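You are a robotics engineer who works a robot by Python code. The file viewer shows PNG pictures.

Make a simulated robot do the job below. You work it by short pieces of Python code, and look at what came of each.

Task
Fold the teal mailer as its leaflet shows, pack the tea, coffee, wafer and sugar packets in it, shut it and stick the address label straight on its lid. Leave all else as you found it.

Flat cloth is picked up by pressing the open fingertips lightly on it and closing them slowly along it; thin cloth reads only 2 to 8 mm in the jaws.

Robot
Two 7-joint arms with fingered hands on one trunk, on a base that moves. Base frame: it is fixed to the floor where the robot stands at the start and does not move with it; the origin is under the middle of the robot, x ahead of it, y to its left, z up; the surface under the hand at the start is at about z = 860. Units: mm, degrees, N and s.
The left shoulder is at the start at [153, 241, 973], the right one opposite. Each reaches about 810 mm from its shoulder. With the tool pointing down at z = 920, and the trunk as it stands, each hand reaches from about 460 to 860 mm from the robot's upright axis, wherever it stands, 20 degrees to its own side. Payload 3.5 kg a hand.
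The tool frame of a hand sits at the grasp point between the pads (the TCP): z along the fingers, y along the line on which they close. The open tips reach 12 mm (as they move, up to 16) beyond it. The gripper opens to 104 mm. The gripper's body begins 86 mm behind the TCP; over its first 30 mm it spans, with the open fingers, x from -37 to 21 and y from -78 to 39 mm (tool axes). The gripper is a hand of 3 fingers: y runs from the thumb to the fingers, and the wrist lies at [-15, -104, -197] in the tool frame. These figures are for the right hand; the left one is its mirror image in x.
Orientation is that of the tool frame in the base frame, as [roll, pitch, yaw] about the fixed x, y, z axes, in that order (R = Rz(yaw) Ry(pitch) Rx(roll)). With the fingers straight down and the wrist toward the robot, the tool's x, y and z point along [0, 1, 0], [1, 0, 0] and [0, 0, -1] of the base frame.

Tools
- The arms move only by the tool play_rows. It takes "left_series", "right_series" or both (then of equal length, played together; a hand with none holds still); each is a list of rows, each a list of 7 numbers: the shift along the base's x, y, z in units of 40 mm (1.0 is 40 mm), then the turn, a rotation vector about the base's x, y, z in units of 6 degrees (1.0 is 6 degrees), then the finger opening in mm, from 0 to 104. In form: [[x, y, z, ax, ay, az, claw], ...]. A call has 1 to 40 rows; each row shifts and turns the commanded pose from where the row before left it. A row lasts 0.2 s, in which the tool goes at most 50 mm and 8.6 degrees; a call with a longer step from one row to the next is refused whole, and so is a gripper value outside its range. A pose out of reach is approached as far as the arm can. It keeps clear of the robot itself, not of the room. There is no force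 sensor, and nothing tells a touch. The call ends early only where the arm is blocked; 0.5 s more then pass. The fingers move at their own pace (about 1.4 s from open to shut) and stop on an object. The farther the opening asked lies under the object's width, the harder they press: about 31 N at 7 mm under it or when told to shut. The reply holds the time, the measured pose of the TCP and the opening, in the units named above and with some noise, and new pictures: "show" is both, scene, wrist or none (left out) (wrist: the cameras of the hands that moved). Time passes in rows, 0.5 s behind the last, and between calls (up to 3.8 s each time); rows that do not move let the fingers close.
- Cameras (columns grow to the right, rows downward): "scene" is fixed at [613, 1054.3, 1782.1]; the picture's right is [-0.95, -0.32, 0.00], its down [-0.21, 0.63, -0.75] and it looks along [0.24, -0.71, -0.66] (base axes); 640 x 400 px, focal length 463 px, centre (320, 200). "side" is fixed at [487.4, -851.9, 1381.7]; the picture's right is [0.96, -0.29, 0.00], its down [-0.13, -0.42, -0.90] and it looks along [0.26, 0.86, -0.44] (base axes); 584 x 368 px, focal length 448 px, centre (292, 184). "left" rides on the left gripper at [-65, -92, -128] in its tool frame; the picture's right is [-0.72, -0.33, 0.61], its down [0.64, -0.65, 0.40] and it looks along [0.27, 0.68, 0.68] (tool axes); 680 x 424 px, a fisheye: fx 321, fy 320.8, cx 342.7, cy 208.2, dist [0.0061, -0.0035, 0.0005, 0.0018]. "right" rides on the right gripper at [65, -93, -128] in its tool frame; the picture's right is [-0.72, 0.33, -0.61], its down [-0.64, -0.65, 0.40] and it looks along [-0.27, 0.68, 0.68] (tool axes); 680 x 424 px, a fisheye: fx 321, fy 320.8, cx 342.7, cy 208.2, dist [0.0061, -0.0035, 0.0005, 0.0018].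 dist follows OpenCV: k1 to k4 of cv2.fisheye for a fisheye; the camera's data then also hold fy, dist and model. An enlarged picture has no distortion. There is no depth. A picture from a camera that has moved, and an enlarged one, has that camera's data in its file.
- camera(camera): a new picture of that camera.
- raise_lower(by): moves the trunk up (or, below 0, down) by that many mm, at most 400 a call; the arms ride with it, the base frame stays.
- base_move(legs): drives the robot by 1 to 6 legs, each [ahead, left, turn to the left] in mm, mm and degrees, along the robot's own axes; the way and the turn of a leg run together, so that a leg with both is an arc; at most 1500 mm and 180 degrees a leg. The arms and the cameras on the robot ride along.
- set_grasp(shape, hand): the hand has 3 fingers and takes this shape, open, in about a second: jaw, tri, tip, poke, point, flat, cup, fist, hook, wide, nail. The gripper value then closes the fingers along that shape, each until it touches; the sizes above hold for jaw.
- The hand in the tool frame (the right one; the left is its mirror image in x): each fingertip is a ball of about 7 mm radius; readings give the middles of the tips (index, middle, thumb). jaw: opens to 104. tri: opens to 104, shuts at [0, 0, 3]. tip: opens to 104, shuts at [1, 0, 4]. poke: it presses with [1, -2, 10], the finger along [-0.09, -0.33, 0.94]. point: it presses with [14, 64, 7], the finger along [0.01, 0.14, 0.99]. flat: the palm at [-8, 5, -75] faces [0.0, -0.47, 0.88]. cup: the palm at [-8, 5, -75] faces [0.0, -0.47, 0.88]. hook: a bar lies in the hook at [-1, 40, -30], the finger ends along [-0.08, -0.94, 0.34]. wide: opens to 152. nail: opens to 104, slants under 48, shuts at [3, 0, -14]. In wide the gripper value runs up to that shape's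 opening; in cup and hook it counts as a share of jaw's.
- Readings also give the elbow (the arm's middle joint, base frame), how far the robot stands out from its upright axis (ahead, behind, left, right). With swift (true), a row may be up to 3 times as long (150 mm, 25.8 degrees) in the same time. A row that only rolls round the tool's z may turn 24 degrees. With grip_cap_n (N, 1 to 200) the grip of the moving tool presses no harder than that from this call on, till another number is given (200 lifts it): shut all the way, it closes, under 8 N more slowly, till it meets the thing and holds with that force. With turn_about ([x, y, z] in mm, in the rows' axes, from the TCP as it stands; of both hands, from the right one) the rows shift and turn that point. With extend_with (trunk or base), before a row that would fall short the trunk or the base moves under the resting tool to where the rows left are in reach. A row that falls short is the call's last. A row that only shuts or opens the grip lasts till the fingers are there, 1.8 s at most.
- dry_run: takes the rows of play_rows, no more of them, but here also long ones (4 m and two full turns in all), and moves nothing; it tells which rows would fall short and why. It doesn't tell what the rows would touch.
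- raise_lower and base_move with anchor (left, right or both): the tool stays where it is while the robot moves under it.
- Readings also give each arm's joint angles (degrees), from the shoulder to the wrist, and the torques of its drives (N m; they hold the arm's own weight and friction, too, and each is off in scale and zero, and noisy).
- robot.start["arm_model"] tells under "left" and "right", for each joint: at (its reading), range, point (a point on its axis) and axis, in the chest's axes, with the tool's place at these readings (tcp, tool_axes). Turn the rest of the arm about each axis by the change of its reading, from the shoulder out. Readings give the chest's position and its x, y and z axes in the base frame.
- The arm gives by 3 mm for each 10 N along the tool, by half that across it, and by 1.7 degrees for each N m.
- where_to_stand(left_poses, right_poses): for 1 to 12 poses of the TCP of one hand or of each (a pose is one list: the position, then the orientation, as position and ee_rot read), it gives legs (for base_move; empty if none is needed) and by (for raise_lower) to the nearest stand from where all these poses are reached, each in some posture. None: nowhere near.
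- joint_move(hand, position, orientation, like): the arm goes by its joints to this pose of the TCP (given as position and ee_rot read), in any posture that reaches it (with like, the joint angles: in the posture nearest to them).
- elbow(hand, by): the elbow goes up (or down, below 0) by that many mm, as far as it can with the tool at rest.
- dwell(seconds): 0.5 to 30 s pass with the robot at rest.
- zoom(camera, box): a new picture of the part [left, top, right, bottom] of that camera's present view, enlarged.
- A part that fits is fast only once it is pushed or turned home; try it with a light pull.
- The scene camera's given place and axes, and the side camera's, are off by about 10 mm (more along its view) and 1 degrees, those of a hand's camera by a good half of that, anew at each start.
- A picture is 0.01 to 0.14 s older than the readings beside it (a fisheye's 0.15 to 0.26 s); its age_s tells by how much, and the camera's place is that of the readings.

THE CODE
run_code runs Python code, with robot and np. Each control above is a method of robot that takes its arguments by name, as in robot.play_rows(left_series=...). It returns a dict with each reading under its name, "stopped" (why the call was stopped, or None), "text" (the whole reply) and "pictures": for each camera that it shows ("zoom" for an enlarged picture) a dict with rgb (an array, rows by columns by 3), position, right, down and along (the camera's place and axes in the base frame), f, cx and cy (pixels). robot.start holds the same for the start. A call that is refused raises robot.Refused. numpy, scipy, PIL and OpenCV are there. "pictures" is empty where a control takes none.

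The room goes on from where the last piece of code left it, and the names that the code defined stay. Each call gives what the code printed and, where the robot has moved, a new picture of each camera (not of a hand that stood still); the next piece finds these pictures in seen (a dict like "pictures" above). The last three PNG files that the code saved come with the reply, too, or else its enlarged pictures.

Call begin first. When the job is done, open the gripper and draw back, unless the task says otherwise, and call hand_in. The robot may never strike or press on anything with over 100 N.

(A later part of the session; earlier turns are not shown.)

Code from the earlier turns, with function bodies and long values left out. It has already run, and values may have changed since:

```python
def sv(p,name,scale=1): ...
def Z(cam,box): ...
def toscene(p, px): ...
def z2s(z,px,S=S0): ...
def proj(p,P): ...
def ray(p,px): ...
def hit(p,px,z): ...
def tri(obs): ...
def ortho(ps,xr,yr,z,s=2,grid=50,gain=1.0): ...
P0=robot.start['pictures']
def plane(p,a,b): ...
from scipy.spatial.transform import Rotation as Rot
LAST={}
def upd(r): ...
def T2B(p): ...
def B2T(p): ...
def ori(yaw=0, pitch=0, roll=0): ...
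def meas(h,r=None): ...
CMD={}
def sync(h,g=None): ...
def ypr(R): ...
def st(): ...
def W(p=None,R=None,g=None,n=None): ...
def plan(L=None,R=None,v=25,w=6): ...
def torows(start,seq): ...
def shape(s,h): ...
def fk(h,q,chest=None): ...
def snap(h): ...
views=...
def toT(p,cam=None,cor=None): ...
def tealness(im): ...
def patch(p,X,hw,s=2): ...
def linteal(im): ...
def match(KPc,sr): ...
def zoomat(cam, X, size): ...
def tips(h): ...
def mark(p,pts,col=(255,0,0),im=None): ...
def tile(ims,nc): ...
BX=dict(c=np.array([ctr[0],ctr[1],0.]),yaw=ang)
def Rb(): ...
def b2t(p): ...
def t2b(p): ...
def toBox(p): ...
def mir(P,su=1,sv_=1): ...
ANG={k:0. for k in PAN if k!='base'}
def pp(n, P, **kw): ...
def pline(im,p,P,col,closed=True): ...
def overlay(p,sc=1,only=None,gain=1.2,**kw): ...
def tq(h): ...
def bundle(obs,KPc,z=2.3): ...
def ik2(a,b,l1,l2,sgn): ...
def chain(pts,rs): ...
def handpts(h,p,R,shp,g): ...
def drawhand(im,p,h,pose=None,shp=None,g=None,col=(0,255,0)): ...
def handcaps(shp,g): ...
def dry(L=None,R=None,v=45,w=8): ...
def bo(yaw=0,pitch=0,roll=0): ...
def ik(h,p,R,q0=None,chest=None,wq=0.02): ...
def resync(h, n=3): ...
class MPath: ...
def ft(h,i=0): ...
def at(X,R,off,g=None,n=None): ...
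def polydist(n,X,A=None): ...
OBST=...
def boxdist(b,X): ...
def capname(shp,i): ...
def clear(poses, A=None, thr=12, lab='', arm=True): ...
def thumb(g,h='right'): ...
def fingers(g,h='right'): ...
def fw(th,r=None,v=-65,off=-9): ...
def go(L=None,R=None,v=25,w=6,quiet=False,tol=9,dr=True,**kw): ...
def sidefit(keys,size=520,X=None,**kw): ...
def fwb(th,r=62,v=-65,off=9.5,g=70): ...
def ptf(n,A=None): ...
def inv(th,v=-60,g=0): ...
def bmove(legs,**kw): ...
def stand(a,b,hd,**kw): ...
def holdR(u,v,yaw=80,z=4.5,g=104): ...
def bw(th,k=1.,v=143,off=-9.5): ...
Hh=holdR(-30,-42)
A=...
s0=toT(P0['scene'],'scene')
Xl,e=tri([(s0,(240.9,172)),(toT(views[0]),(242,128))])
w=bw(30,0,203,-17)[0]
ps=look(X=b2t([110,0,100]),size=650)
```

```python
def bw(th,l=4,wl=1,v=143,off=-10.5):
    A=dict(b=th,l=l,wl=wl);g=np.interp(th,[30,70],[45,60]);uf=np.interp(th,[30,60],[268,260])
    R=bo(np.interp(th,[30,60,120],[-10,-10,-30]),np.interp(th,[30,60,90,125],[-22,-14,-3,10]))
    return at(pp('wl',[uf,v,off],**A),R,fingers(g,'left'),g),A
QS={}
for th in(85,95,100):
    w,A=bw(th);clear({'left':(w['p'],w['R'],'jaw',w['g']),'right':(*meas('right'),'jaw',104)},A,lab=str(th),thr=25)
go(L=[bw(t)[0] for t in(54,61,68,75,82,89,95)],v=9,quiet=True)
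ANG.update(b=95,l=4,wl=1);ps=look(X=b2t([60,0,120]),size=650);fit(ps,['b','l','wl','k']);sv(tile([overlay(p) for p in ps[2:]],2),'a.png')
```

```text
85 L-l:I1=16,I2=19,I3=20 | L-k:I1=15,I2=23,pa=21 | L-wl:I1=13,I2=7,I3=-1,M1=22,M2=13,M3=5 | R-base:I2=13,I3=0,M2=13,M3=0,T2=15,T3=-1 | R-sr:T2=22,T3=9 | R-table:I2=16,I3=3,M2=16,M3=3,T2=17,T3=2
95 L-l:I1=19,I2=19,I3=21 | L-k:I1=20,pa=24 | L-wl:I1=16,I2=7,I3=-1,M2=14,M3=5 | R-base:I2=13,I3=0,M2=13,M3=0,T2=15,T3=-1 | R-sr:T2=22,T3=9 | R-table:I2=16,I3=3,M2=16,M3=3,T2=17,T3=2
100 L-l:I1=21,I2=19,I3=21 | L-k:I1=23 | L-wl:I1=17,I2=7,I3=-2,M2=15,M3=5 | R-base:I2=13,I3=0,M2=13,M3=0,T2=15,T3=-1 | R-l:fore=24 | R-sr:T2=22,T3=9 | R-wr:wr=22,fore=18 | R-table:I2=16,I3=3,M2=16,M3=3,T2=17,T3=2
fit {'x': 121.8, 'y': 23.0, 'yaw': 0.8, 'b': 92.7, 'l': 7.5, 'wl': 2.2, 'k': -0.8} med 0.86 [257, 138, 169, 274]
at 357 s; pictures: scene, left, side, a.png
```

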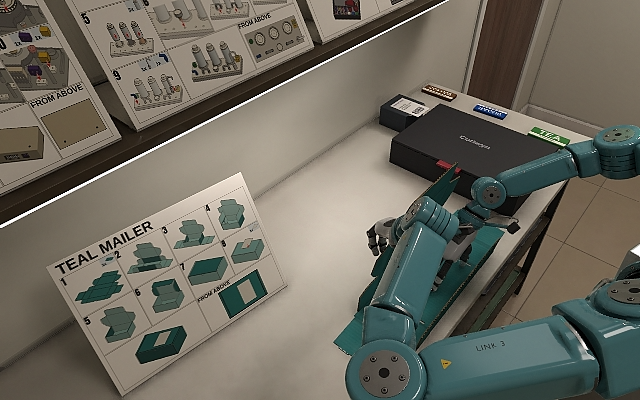

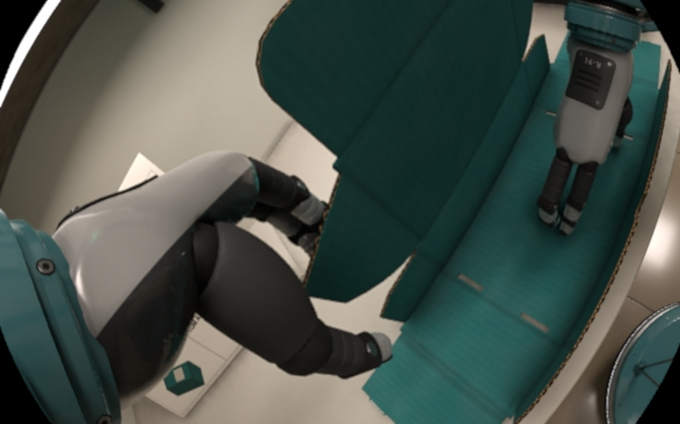

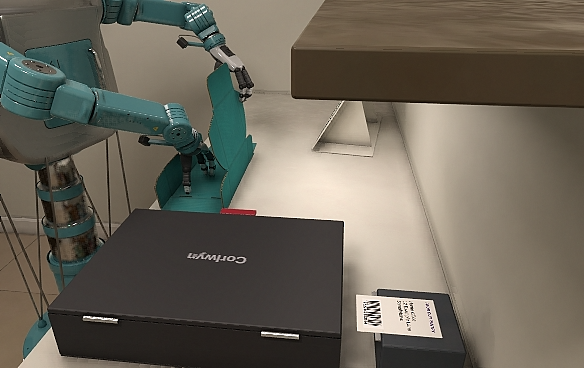

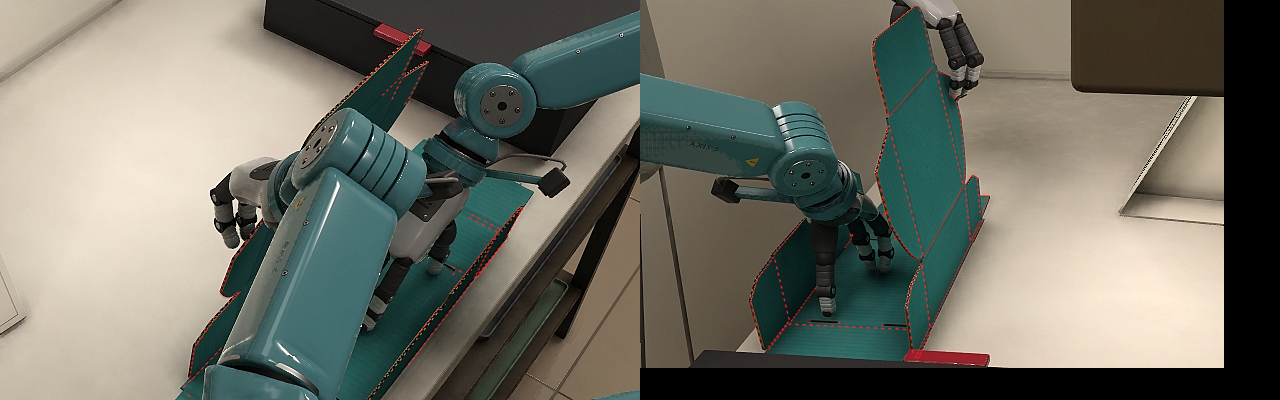

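```python
go(L=[bw(t,0,0)[0] for t in(88,78,68,58,52)],v=10,quiet=True)
ANG.update(b=63,l=0,wl=0);ps=look(X=b2t([90,0,120]),size=650);fit(ps,['b','l','wl','k'],radii=(20,12,6,3));sv(overlay(ps[3]),'a.png')
A=dict(b=122,l=10,wl=3)
for u,v,yaw,roll in[(-40,-160,90,0),(-35,-175,90,0),(-30,-205,90,0),(-25,-160,90,-10),(0,-225,20,0),(0,-200,45,0)]:
    R=Rb()*Rot.from_euler('y',roll,degrees=True)*ori(yaw);QS={}
    clear({'right':(b2t([u,v,13]),R,'jaw',104)},A,lab=str((u,v,yaw,roll)),thr=20)
for th in(110,122):
    w,A=bw(th,10,3);clear({'left':(w['p'],w['R'],'jaw',w['g'])},A,lab=str(th),thr=20)
```

```text
fit {'x': 122.4, 'y': 22.0, 'yaw': 0.6, 'b': 61.3, 'l': 0.2, 'wl': 0.7, 'k': 0.3} med 0.56 [119, 114, 153, 262]
(-40, -160, 90, 0) R-base:I2=13,I3=-0,M2=12,M3=-1 | R-f:I1=20 | R-efr:I1=20 | R-sr:I3=9,M3=9,T3=17 | R-tr:T2=19,T3=11 | R-ir:T2=17,T3=1 | R-wr:M1=13,T1=18,pa=-14,pa=-10,pa=1,pa=5,fore=17 | R-table:I2=15,I3=2,M2=15,M3=2,T2=19,T3=3
(-35, -175, 90, 0) R-base:I2=13,I3=-0,M2=12,M3=-1 | R-sr:I2=13,I3=-0,M2=13,M3=-0 | R-ir:T2=17,T3=1 | R-wr:M1=9,pa=-3,pa=-8,pa=5,pa=7 | R-table:I2=15,I3=2,M2=15,M3=2,T2=19,T3=3
(-30, -205, 90, 0) R-sr:I2=13,I3=-0,M2=12,M3=-1 | R-ir:T2=16,T3=1 | R-wr:M1=7,pa=3,pa=14 | R-table:I2=15,I3=2,M2=15,M3=2,T2=19,T3=3
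(-25, -160, 90, -10) R-base:I2=11,I3=-2,M2=14,M3=1 | R-sr:I2=20,I3=9,M3=10,T3=17 | R-tr:T2=19,T3=11 | R-ir:T2=16,T3=1 | R-wr:M1=12,pa=-13,pa=-9,pa=5,pa=9,fore=14 | R-table:I2=14,I3=1,M2=17,M3=4,T2=19,T3=4
(0, -225, 20, 0) R-ebr:I1=1,I2=-0,I3=2,M2=17,M3=19 | R-sr:I2=12,I3=-0,M2=18,M3=12 | R-tr:I2=12,I3=-1,M2=15,M3=6 | R-ir:I2=13,I3=-0,M2=12,M3=-1,T2=17,T3=1 | R-table:I2=15,I3=2,M2=15,M3=2,T2=19,T3=3
(0, -200, 45, 0) R-ebr:I1=-5,I2=-4,I3=9,M1=-5,M2=-9,M3=-2 | R-sr:I2=12,I3=-1,M2=12,M3=-1 | R-ir:T2=17,T3=1 | R-wr:I1=-1,I2=20,pa=13,pa=4 | R-table:I2=15,I3=2,M2=15,M3=2,T2=19,T3=3
110 L IK e=0 q=[56, 78, -67, 144, 37, -65, 64] | L-l:I2=19 | L-wl:I2=8,I3=-2,M2=16,M3=5
122 L IK e=19 q=[59, 83, -82, 144, 27, -51, 66] | L-l:I2=20 | L-wl:I2=9,I3=-2,M2=16,M3=5
at 364 s; pictures: scene, left, side, a.png
```

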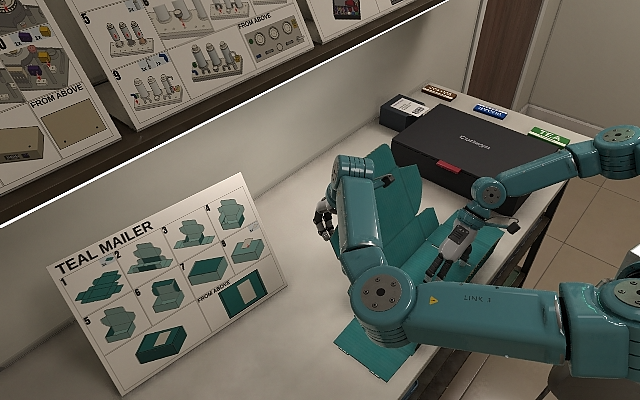

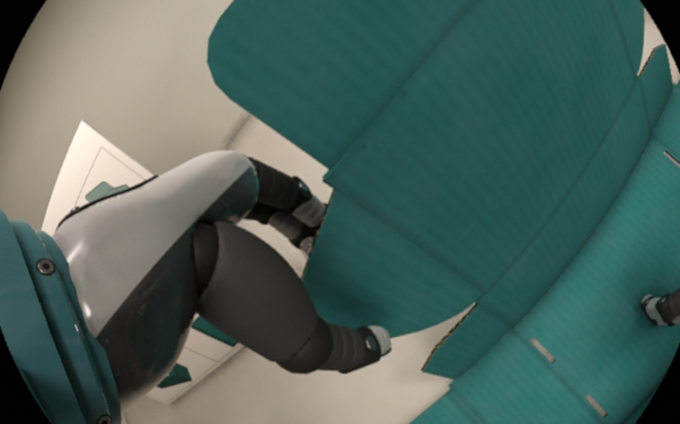

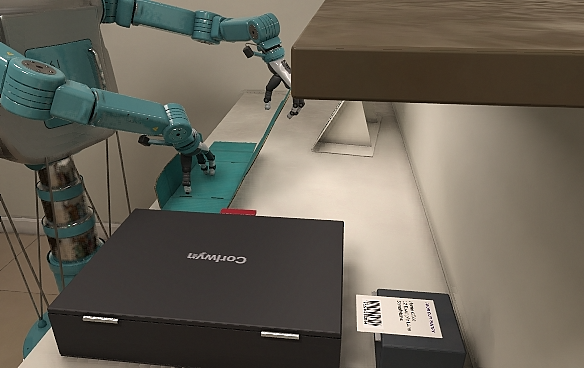

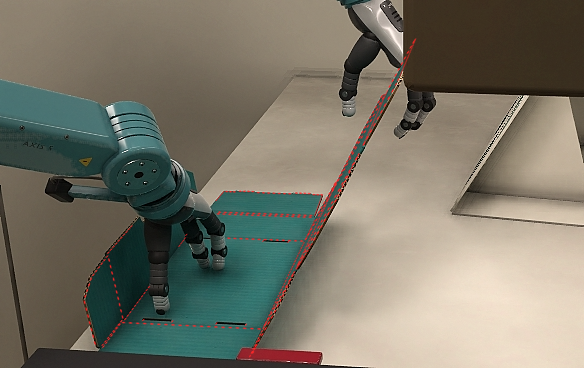

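```python
go(R=W(CMD['right'][0]+[0,0,35]),v=12,quiet=True,tol=14)
H2=holdR(-30,-208,yaw=85)
go(R=W(H2['p']+[0,0,30],H2['R']),v=20,quiet=True)
stand(-400,30,-6,anchor='both');st()
resync('left',2);resync('right',1)
QS={}
for th in(80,100,118):
    w,A=bw(th,9,3);clear({'left':(w['p'],w['R'],'jaw',w['g']),'right':(H2['p']+[0,0,9],H2['R'],'jaw',104)},A,lab=str(th),thr=15)
go(R=H2,v=7,tol=14,quiet=True);print(tq('right'))
go(L=[bw(t,l,l/3)[0] for t,l in((60,0),(68,2),(76,4),(84,6),(92,7.5),(99,8),(106,8.5))],v=10,quiet=True)
ANG.update(b=106,l=8,wl=3);ps=look(X=b2t([30,0,120]),size=650);fit(ps,['b','l','wl','k']);sv(tile([overlay(p) for p in ps[2:]],2),'a.png')
```

```text
base None [-402.4   33.8] -5.5 chest [-374.6   30.3  427.3]
L [284.7 179.5 154.9] ypr [ -8.5 -16.2   0.2] gap 52.7 jaw | err [-2.2  8.3 -0.5] 0.7deg | q [ 84   9 -64  24  60 -70  10]
R [  97.1 -181.5   34.7] ypr [86.1 -0.1  0.1] gap 96.3 jaw | err [2.4 4.8 0.2] 0.5deg | q [ 74  33 -94  62 121 -56 -79]
80 L-k:I1=15 | L-wl:I1=14,I2=7,I3=-1,M2=13,M3=5 | R-sr:I2=13,I3=-0,M2=13,M3=-0 | R-ir:T3=2 | R-table:I3=3,M3=3,T3=4
100 L-wl:I2=8,I3=-2,M3=5 | R-sr:I2=13,I3=-0,M2=13,M3=-0 | R-ir:T3=2 | R-table:I3=3,M3=3,T3=4
118 L-wl:I2=8,I3=-2,M3=5 | R-sr:I2=13,I3=-0,M2=13,M3=-0 | R-ir:T3=2 | R-wr:pa=12 | R-table:I3=3,M3=3,T3=4
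[ 7.6  2.2  0.9  0.5 -0.6  0.6 -0.1]
fit {'x': 122.7, 'y': 22.0, 'yaw': 0.5, 'b': 107.7, 'l': 6.2, 'wl': 2.6, 'k': -0.0} med 0.74 [307, 180, 156, 239]
at 385 s; pictures: scene, right, left, side, a.png
```

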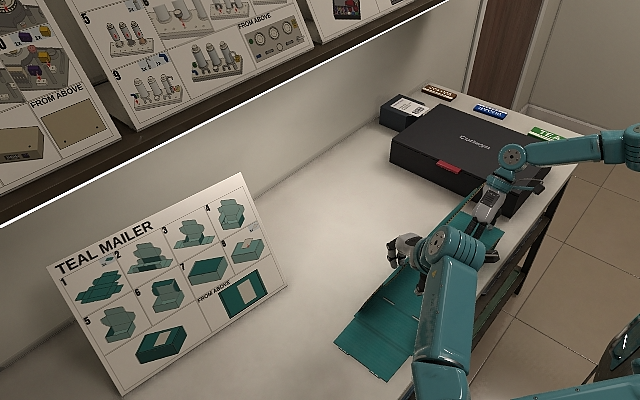

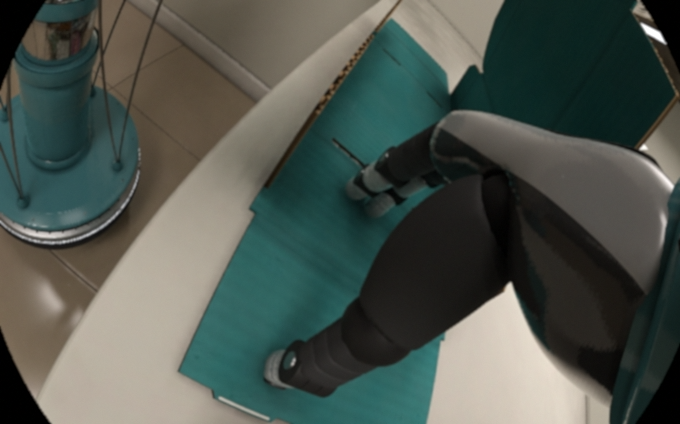

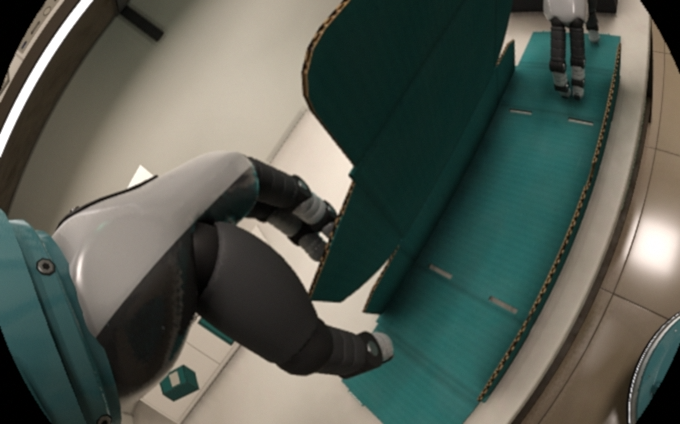

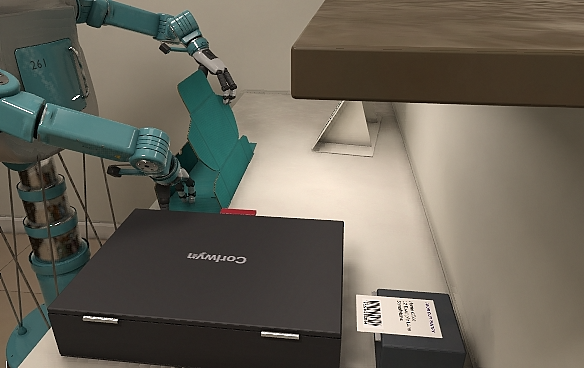

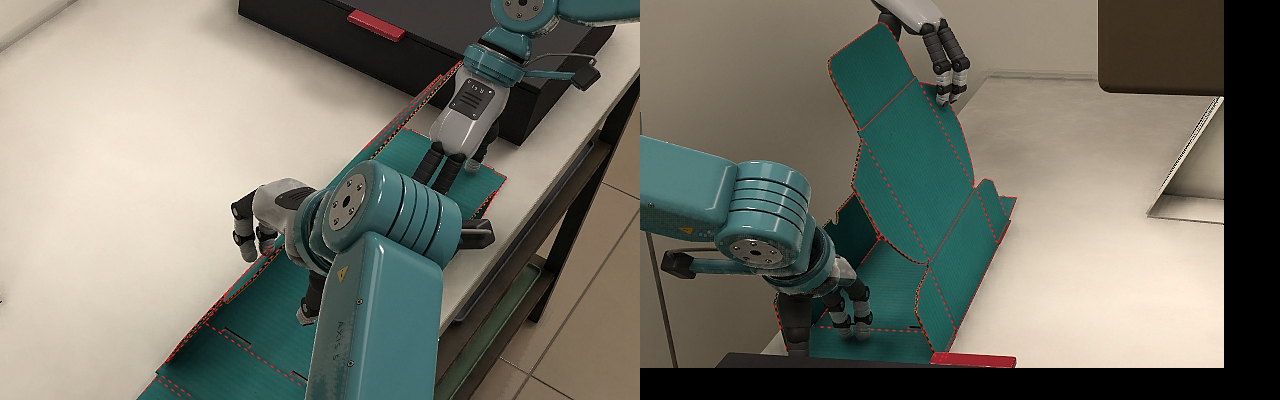

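```python
go(L=[bw(t,8.5,3)[0] for t in(111,115.5)],v=8,quiet=True)
ANG.update(b=117);ps=look(X=b2t([30,0,120]),size=650);fit(ps,['b','l','wl','k'],radii=(8,5,3))
go(L=[bw(t,0,0)[0] for t in(115,105,95,85,78)],v=10,quiet=True)
ANG.update(b=87,l=0,wl=0);ps=look(X=b2t([50,0,120]),size=650);fit(ps,['b','l','wl','k','f','ebl','ebr'],radii=(14,8,5,3));sv(tile([overlay(p) for p in ps[0::3]],2),'a.png')
```

```text
fit {'x': 123.3, 'y': 22.2, 'yaw': 0.6, 'b': 117.3, 'l': 5.4, 'wl': 2.5, 'k': 0.0} med 0.69 [308, 198, 224, 225]
fit {'x': 122.9, 'y': 21.8, 'yaw': 0.6, 'b': 88.8, 'l': -0.3, 'wl': 0.2, 'k': -0.6, 'f': 84.5, 'ebl': -0.0, 'ebr': 0.8} med 0.72 [191, 210, 207, 293]
at 394 s; pictures: scene, left, side, a.png
```

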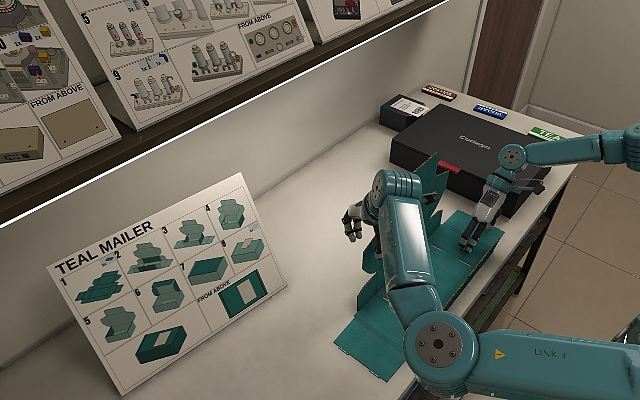

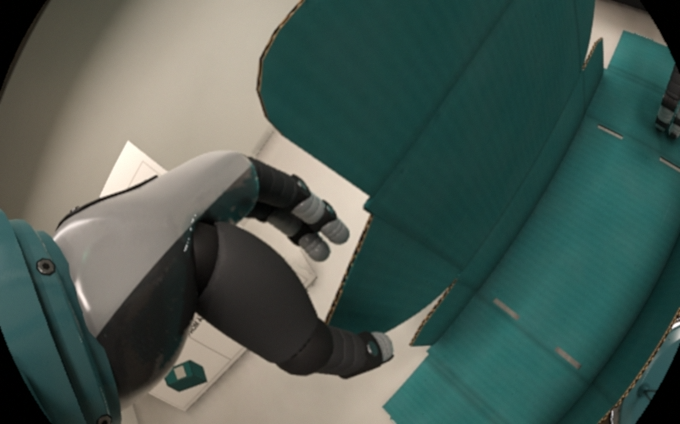

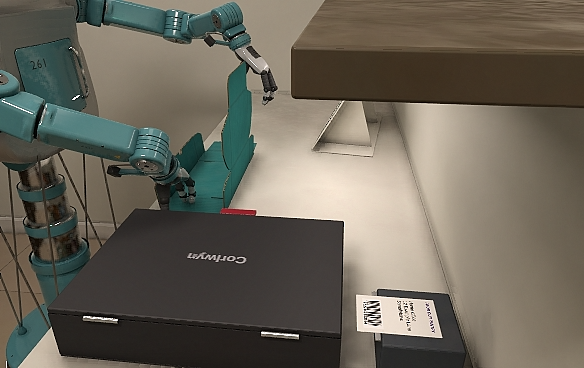

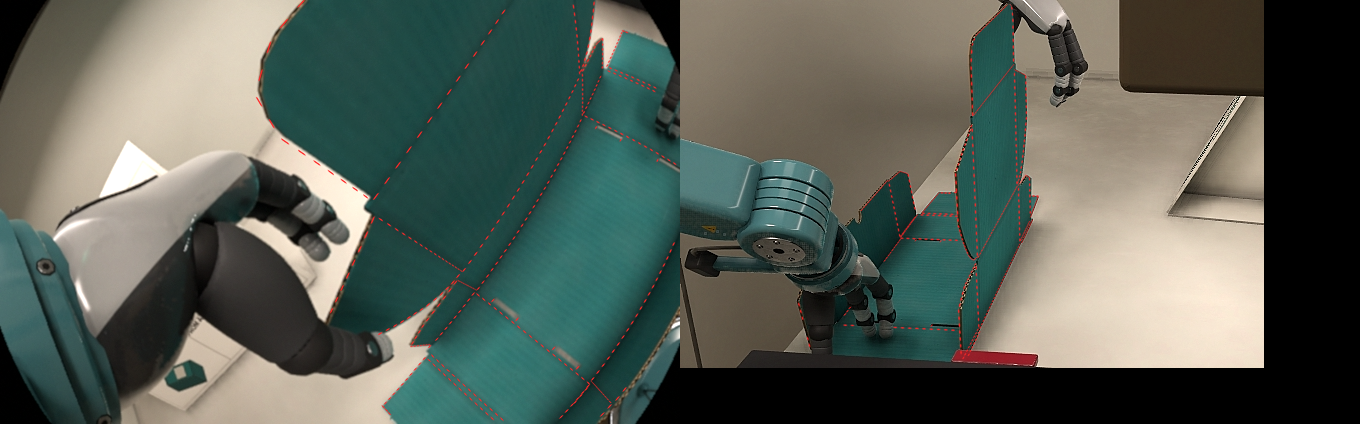

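```python
go(L=W(CMD['left'][0]+[0,55,25]),R=W(CMD['right'][0]+[0,0,35]),v=14,quiet=True,tol=14)
def fwL(th,r=64,v=70,off=-9,g=45):
    R=bo(-10,np.interp(th,[60,90,140],[15,5,-10]))
    return at(pp('f',[-76-r,v,off],f=th),R,thumb(g),g)
Hh=holdR(14,-62,yaw=85)
QS={}
for th in(72,118):
    w=fwL(th);clear({'left':(w['p'],w['R'],'jaw',45),'right':(Hh['p']+[0,0,9],Hh['R'],'jaw',104)},dict(f=max(th,84)),lab=str(th),thr=20)
w=fwL(70)
go(L=[W([120,230,180],bo(-10,5),45),W(w['p']+[0,0,70],w['R'])],R=[W(b2t([-5,-140,40]),Hh['R']),W(Hh['p']+[0,0,30])],v=22,quiet=True)
resync('left',2);resync('right',1)
go(L=w,R=Hh,v=9,quiet=True,tol=14);print(tq('right'))
go(L=[fwL(t) for t in(85,95,105,112,117)],v=7,quiet=True)
ANG['f']=116;ps=sidefit(['f'],radii=(10,6,3))
go(L=[fwL(t) for t in(105,90,76)],v=7,quiet=True)
ANG['f']=88;ps=sidefit(['f','b'],radii=(10,6,3));sv(tile([overlay(p) for p in ps[2:]],2),'a.png')
```

```text
72 L-f:T3=13 | R-base:I2=13,I3=-0,M2=13,M3=-0,T2=17,T3=2 | R-l:fore=19 | R-sr:T2=17,T3=1 | R-wr:wr=17,fore=13 | R-table:I2=16,I3=3,M2=16,M3=3,T2=19,T3=4
118 L-f:T2=14,T3=0 | R-base:I2=13,I3=-0,M2=13,M3=-0,T2=17,T3=2 | R-l:fore=19 | R-sr:T2=17,T3=1 | R-wr:wr=17,fore=13 | R-table:I2=16,I3=3,M2=16,M3=3,T2=19,T3=4 | hands I2/I1=34
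[ 7.7 -0.9  0.8  1.  -0.5  0.8 -0.1]
fit {'x': 123.7, 'y': 24.4, 'yaw': 0.4, 'f': 113.8} med 0.79 [129, 146, 157, 222]
fit {'x': 123.4, 'y': 23.2, 'yaw': 0.4, 'f': 93.0, 'b': 88.3} med 0.53 [216, 144, 214, 226]
at 411 s; pictures: scene, right, left, side, a.png
```

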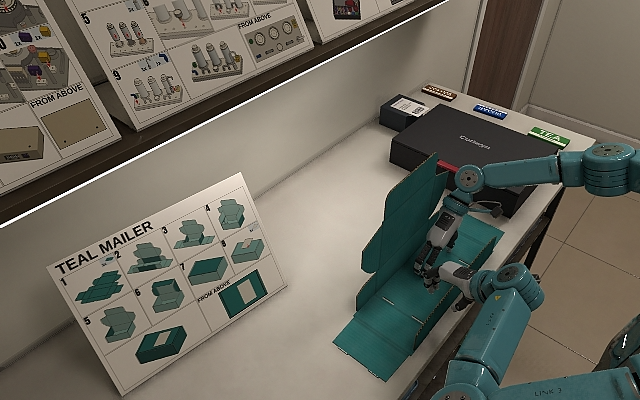

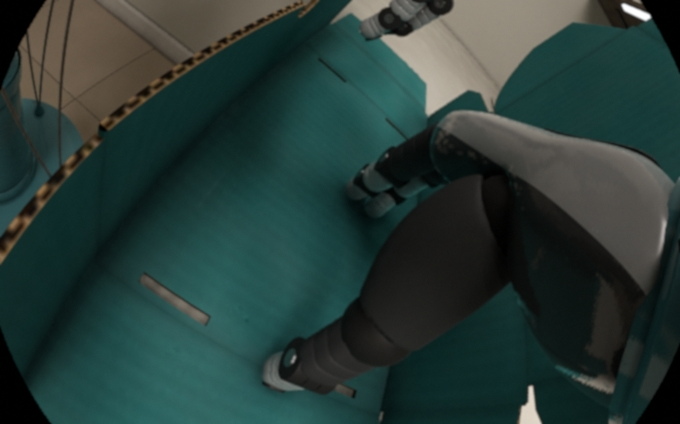

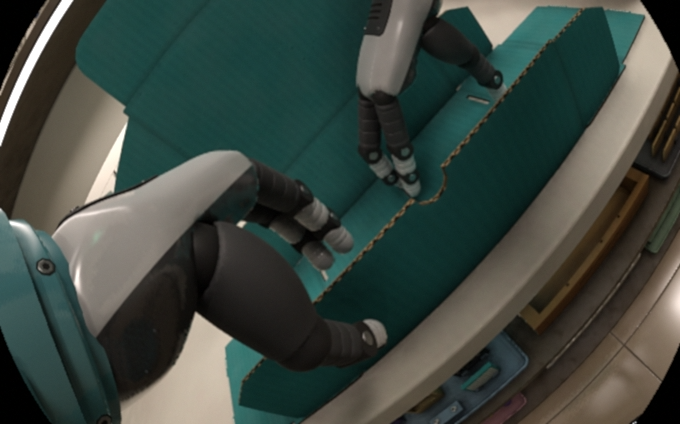

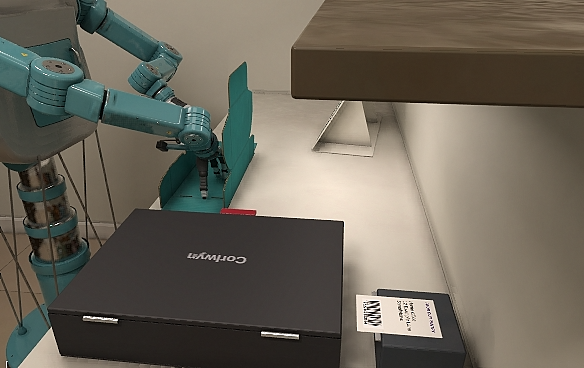

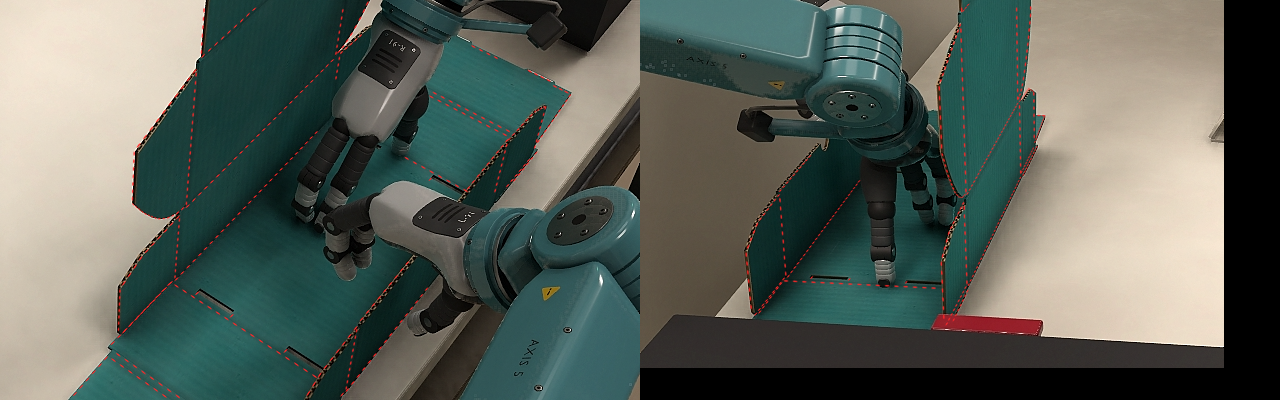

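```python
def fwbL(th,r=62,v=70,off=9.5,g=60):
    R=bo(0,5)
    return at(pp('f',[-76-r,v,off],f=th),R,fingers(g,'left'),g)
go(L=fwbL(105),v=8,quiet=True)
for tgt in(83,80,77,74):
    go(L=[fwbL(t) for t in(93,tgt)],v=5,quiet=True);ANG['f']=tgt;sidefit(['f'],pose=False,radii=(10,6,3))
    go(L=[fwbL(t) for t in(93,103)],v=6,quiet=True);ANG['f']=91;ps=sidefit(['f'],pose=False,radii=(8,5,3))
    if ANG['f']<90.3: break
sv(overlay(ps[3]),'a.png')
```

```text
fit {'f': 85.9} med 0.55 [162, 138, 224, 226]
fit {'f': 86.1} med 0.45 [163, 134, 222, 226]
at 420 s; pictures: scene, left, side, a.png
```

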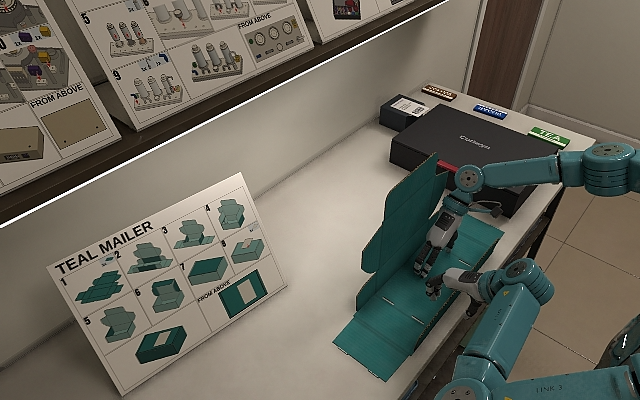

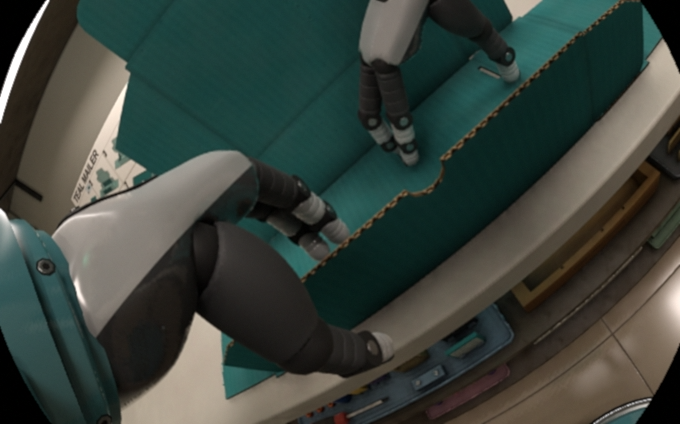

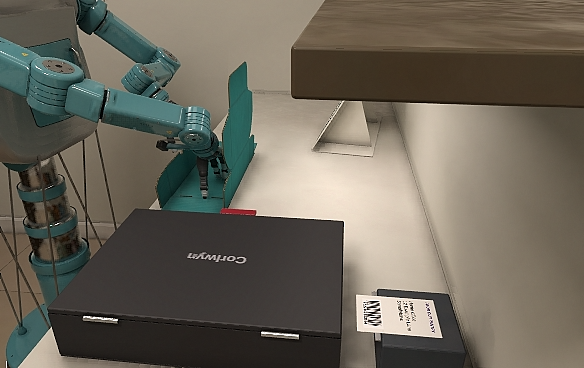

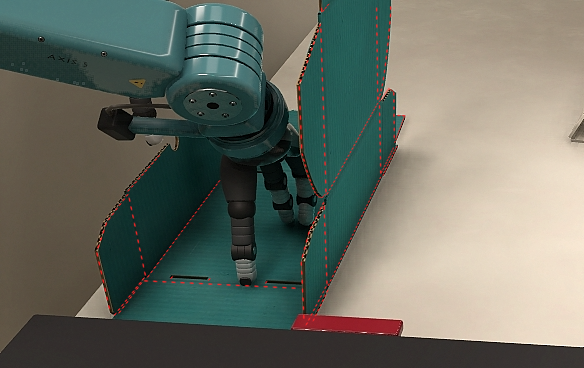

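```python
go(L=W(CMD['left'][0]+[-8,0,70]),R=W(CMD['right'][0]+[0,0,30]),v=14,quiet=True,tol=14)
go(L=W([60,290,160],ori(-60,10)),R=W(b2t([-10,-90,130])),v=22,quiet=True)
shape('point','left')
stand(-340,45,-10);resync('left',1)
PT={'left':np.array([-13.7,62.8,0.5]),'right':np.array([13.9,63.2,0.2])};print(LAST['left_fingertips'])
def ear(n,th,r=55,hh=45,off=-9,pitch=15,yaw=None):
    s=1 if n[2]=='l' else -1;h='left' if s>0 else 'right';su=-1 if n[1]=='f' else 1
    R=bo(-s*(90 if yaw is None else yaw),pitch)
    return at(pp(n,[su*(76+hh),s*(114+r),off],**{n:th}),R,PT[h])
Hh=holdR(0,-62,yaw=80)
for n in('efl','ebl'):
  QS={}
  for th in(-12,0,30,60,90,120):
    w=ear(n,th);clear({'left':(w['p'],w['R'],'point',0)},{'efl':88,n:max(th,0)},lab=n+str(th),thr=14)
st()
```

```text
base None [-334.3   43.6] -10.4 chest [-312.5   39.8  428.8]
[[-14.1, 62.7, -0.1], [9.8, -6.9, -58.2], [-18.1, 30.1, -27.3]]
efl-12 L-efl:I1=12,I2=8,I3=10
efl0 L-efl:I1=8,I2=-3,I3=-1
efl30 L-efl:I2=4,I3=1
efl60 L-efl:I2=10,I3=2
efl90 L-efl:I2=12,I3=3
efl120 L-efl:I2=11,I3=3
ebl-12 L-ebl:I2=10,I3=12
ebl0 L-ebl:I1=9,I2=-1,I3=0,T3=12
ebl30 L-ebl:I2=6,I3=2
ebl60 L-ebl:I2=11,I3=3
ebl90 L-ebl:I2=12,I3=3
ebl120 L-ebl:I2=10,I3=2 | L-wl:pa=4
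L [139.9 263.8 159.1] ypr [-64.3  10.1  -0.2] gap 0.0 point | err [0. 0. 0.] 0.0deg | q [ 56  80 -65 111 108 -39 -40]
R [167.1 -95.1 127.3] ypr [81.2 -0.1 -0.4] gap 99.7 jaw | err [-0.1  0.4  0.3] 0.1deg | q [ 86  23 -96  69 117 -55 -57]
at 431 s; pictures: scene, right, left, side
```

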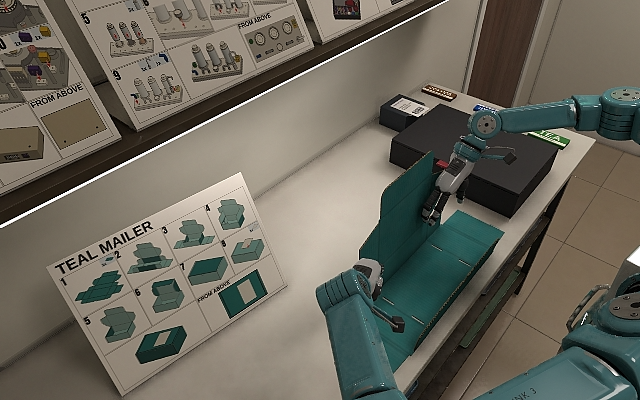

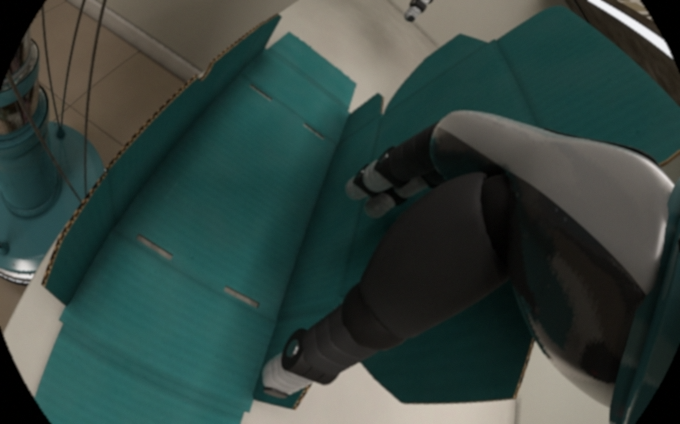

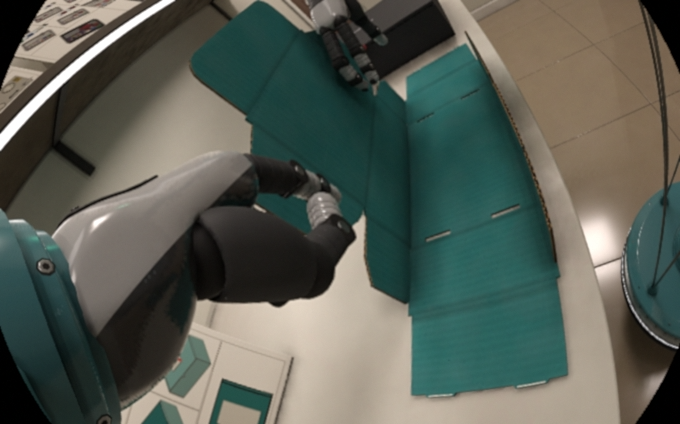

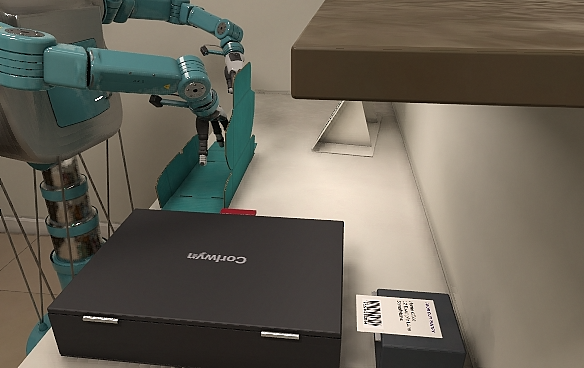

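```python
go(R=W(b2t([-20,-90,130])),v=20,quiet=True)
ps=look(X=b2t([30,0,100]),size=650);fit(ps,['f','b','l','wr','wl','ebr','efl'],radii=(20,12,6,3));sv(tile([overlay(p) for p in ps[2:]],2),'a.png')
```

```text
fit {'x': 122.6, 'y': 24.1, 'yaw': 0.5, 'f': 86.0, 'b': 85.8, 'l': 0.2, 'wr': 1.1, 'wl': -0.4, 'ebr': 1.1, 'efl': 0.1} med 0.84 [370, 178, 243, 326]
at 432 s; pictures: scene, right, side, a.png
```

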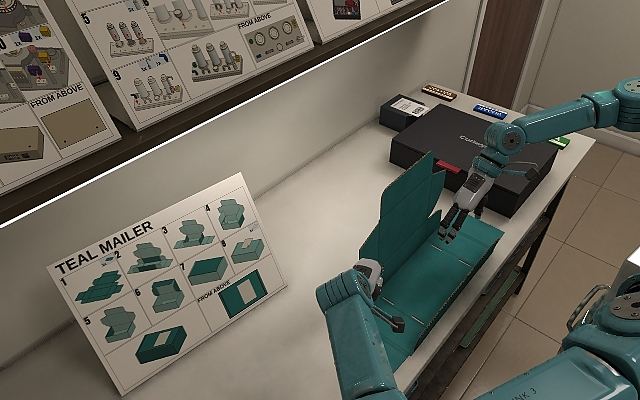

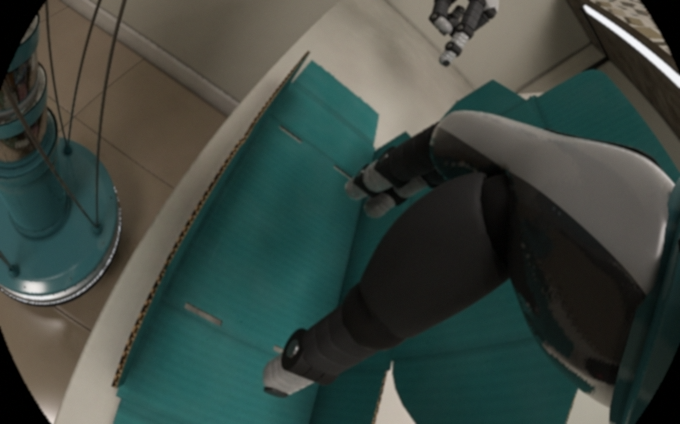

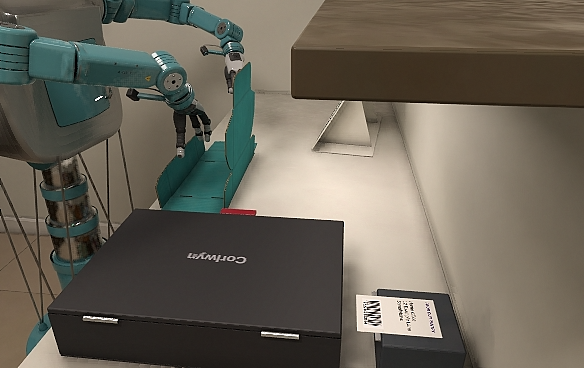

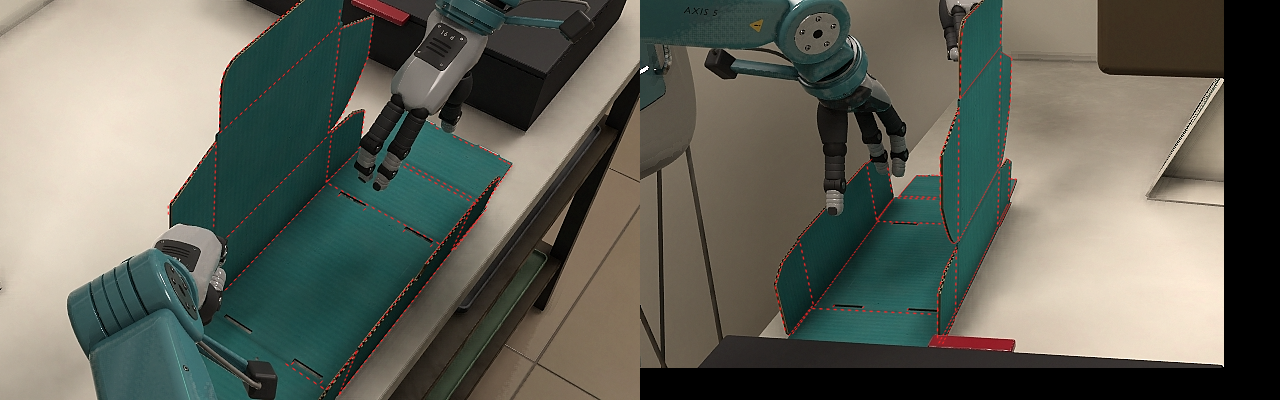

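```python
def cur(h): return (*meas(h),LAST[h+'_shape'],LAST[h+'_finger_gap'] if LAST[h+'_shape'] in('jaw','nail','wide') else 0)
def pathclear(L=None,R=None,thr=8,A=None,v=30,w=12):
    seq=plan(L,R,v,w);N=len(next(iter(seq.values())));QS.clear()
    for i in range(N):
        poses={h:(seq[h][i][0],seq[h][i][1],LAST[h+'_shape'],seq[h][i][2]) if h in seq else cur(h) for h in('left','right')}
        import io,contextlib
        f=io.StringIO()
        with contextlib.redirect_stdout(f): clear(poses,A,thr=thr)
        if f.getvalue().strip(): print(i,f.getvalue().strip())
Hh=holdR(0,-62,yaw=80)
w=ear('efl',-14)
L=[W(w['p']+[0,25,75],w['R']),w];R=[W(Hh['p']+[0,0,60],Hh['R']),W(Hh['p']+[0,0,25])]
pathclear(L,R)
go(L=L,R=R,v=20,quiet=True);resync('left',1);resync('right',1)
go(L=w,R=Hh,v=7,quiet=True,tol=14);print(tq('right'))
go(L=[ear('efl',t) for t in range(0,121,12)],v=7,quiet=True)
ANG['efl']=118;ps=look(X=b2t([-20,100,50]),size=400);fit(ps,['f','efl']);a=overlay(ps[2])
go(L=[ear('efl',t) for t in(108,96,84,72)],v=7,quiet=True)
ANG['efl']=88;ps=look(X=b2t([-20,100,50]),size=400);fit(ps,['f','efl']);sv(tile([a,overlay(ps[2])],2),'a.png')
```

```text
[ 7.3  0.2  1.6  0.8 -0.2 -0.  -0. ]
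fit {'x': 124.4, 'y': 21.6, 'yaw': 2.2, 'f': 88.5, 'efl': 115.5} med 0.99 [77, 33, 25, 38]
fit {'x': 129.5, 'y': 23.4, 'yaw': 1.7, 'f': 78.6, 'efl': 77.8} med 1.04 [77, 44, 25, 49]
at 446 s; pictures: scene, right, left, side, a.png
```

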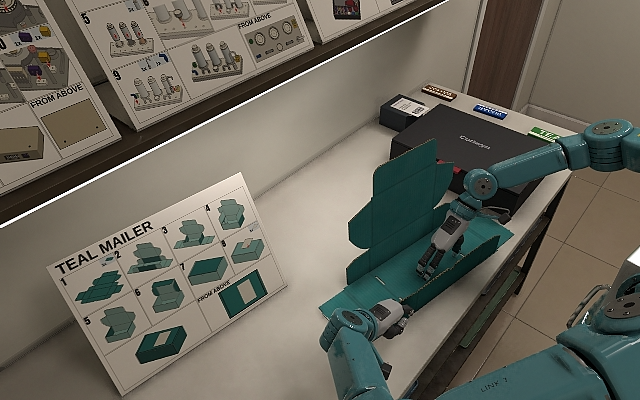

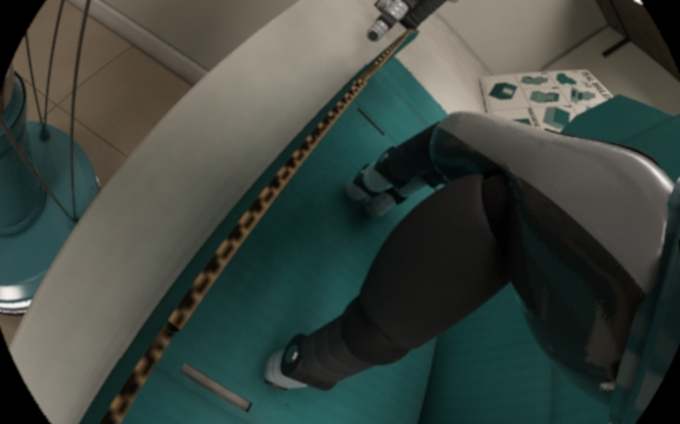

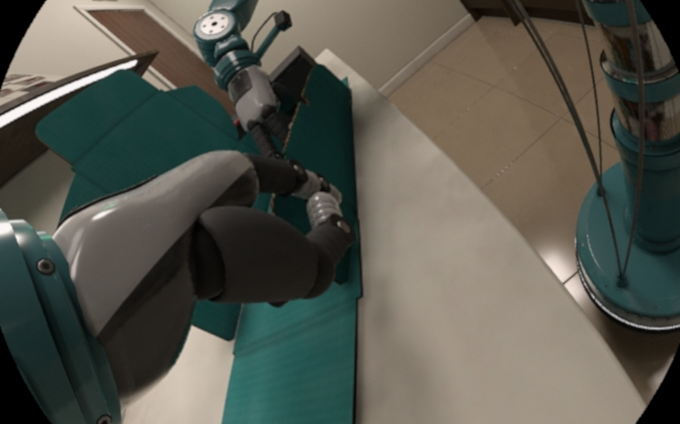

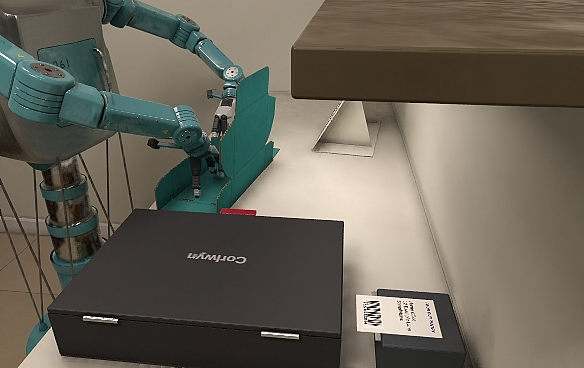

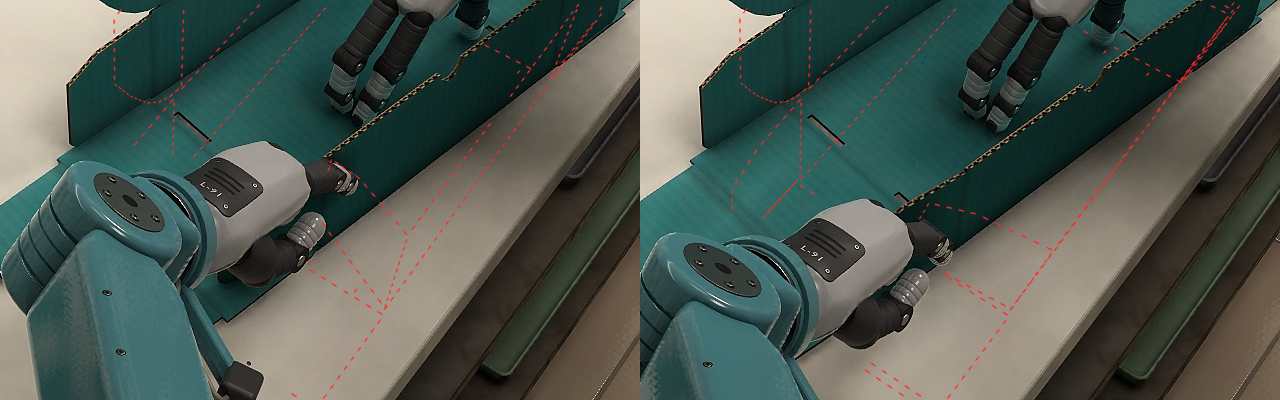

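```python
go(L=[W(CMD['left'][0]+[-25,25,10]),W(CMD['left'][0]+[-25,70,100])],v=15,quiet=True)
BX.update(c=np.array([140,22,0.]),yaw=-17);ANG.update(f=90,efl=0,b=86,l=0,wr=0,wl=0,ebr=0)
ps=look(X=b2t([20,0,60]),size=700);fit(ps,[],radii=(40,30,20,12));fit(ps,['f','b','efl'],radii=(14,8,4,3));sv(tile([overlay(p) for p in ps],2),'a.png');st();print(tq('right'))
```

```text
fit {'x': 154.1, 'y': -1.9, 'yaw': -10.6} med 2.06 [243, 143, 257, 241]
fit {'x': 152.4, 'y': -4.3, 'yaw': -10.7, 'f': 93.6, 'b': 84.1, 'efl': 6.3} med 0.62 [225, 126, 257, 239]
L [ 76.  289.6 132.6] ypr [-88.1  14.8   0.1] gap 0.0 point | err [-1.6 -1.6  1.1] 0.4deg | q [ 46  84 -64 105 135 -52 -85]
R [124.3 -33.2  12.8] ypr [80.   1.3 -0.5] gap 92.3 jaw | err [1.2 4.6 8.3] 1.5deg | q [  73   18 -100   70  108  -39  -53]
[ 7.4  2.   0.1  1.  -0.3 -1.5  0. ]
at 451 s; pictures: scene, left, side, a.png
```

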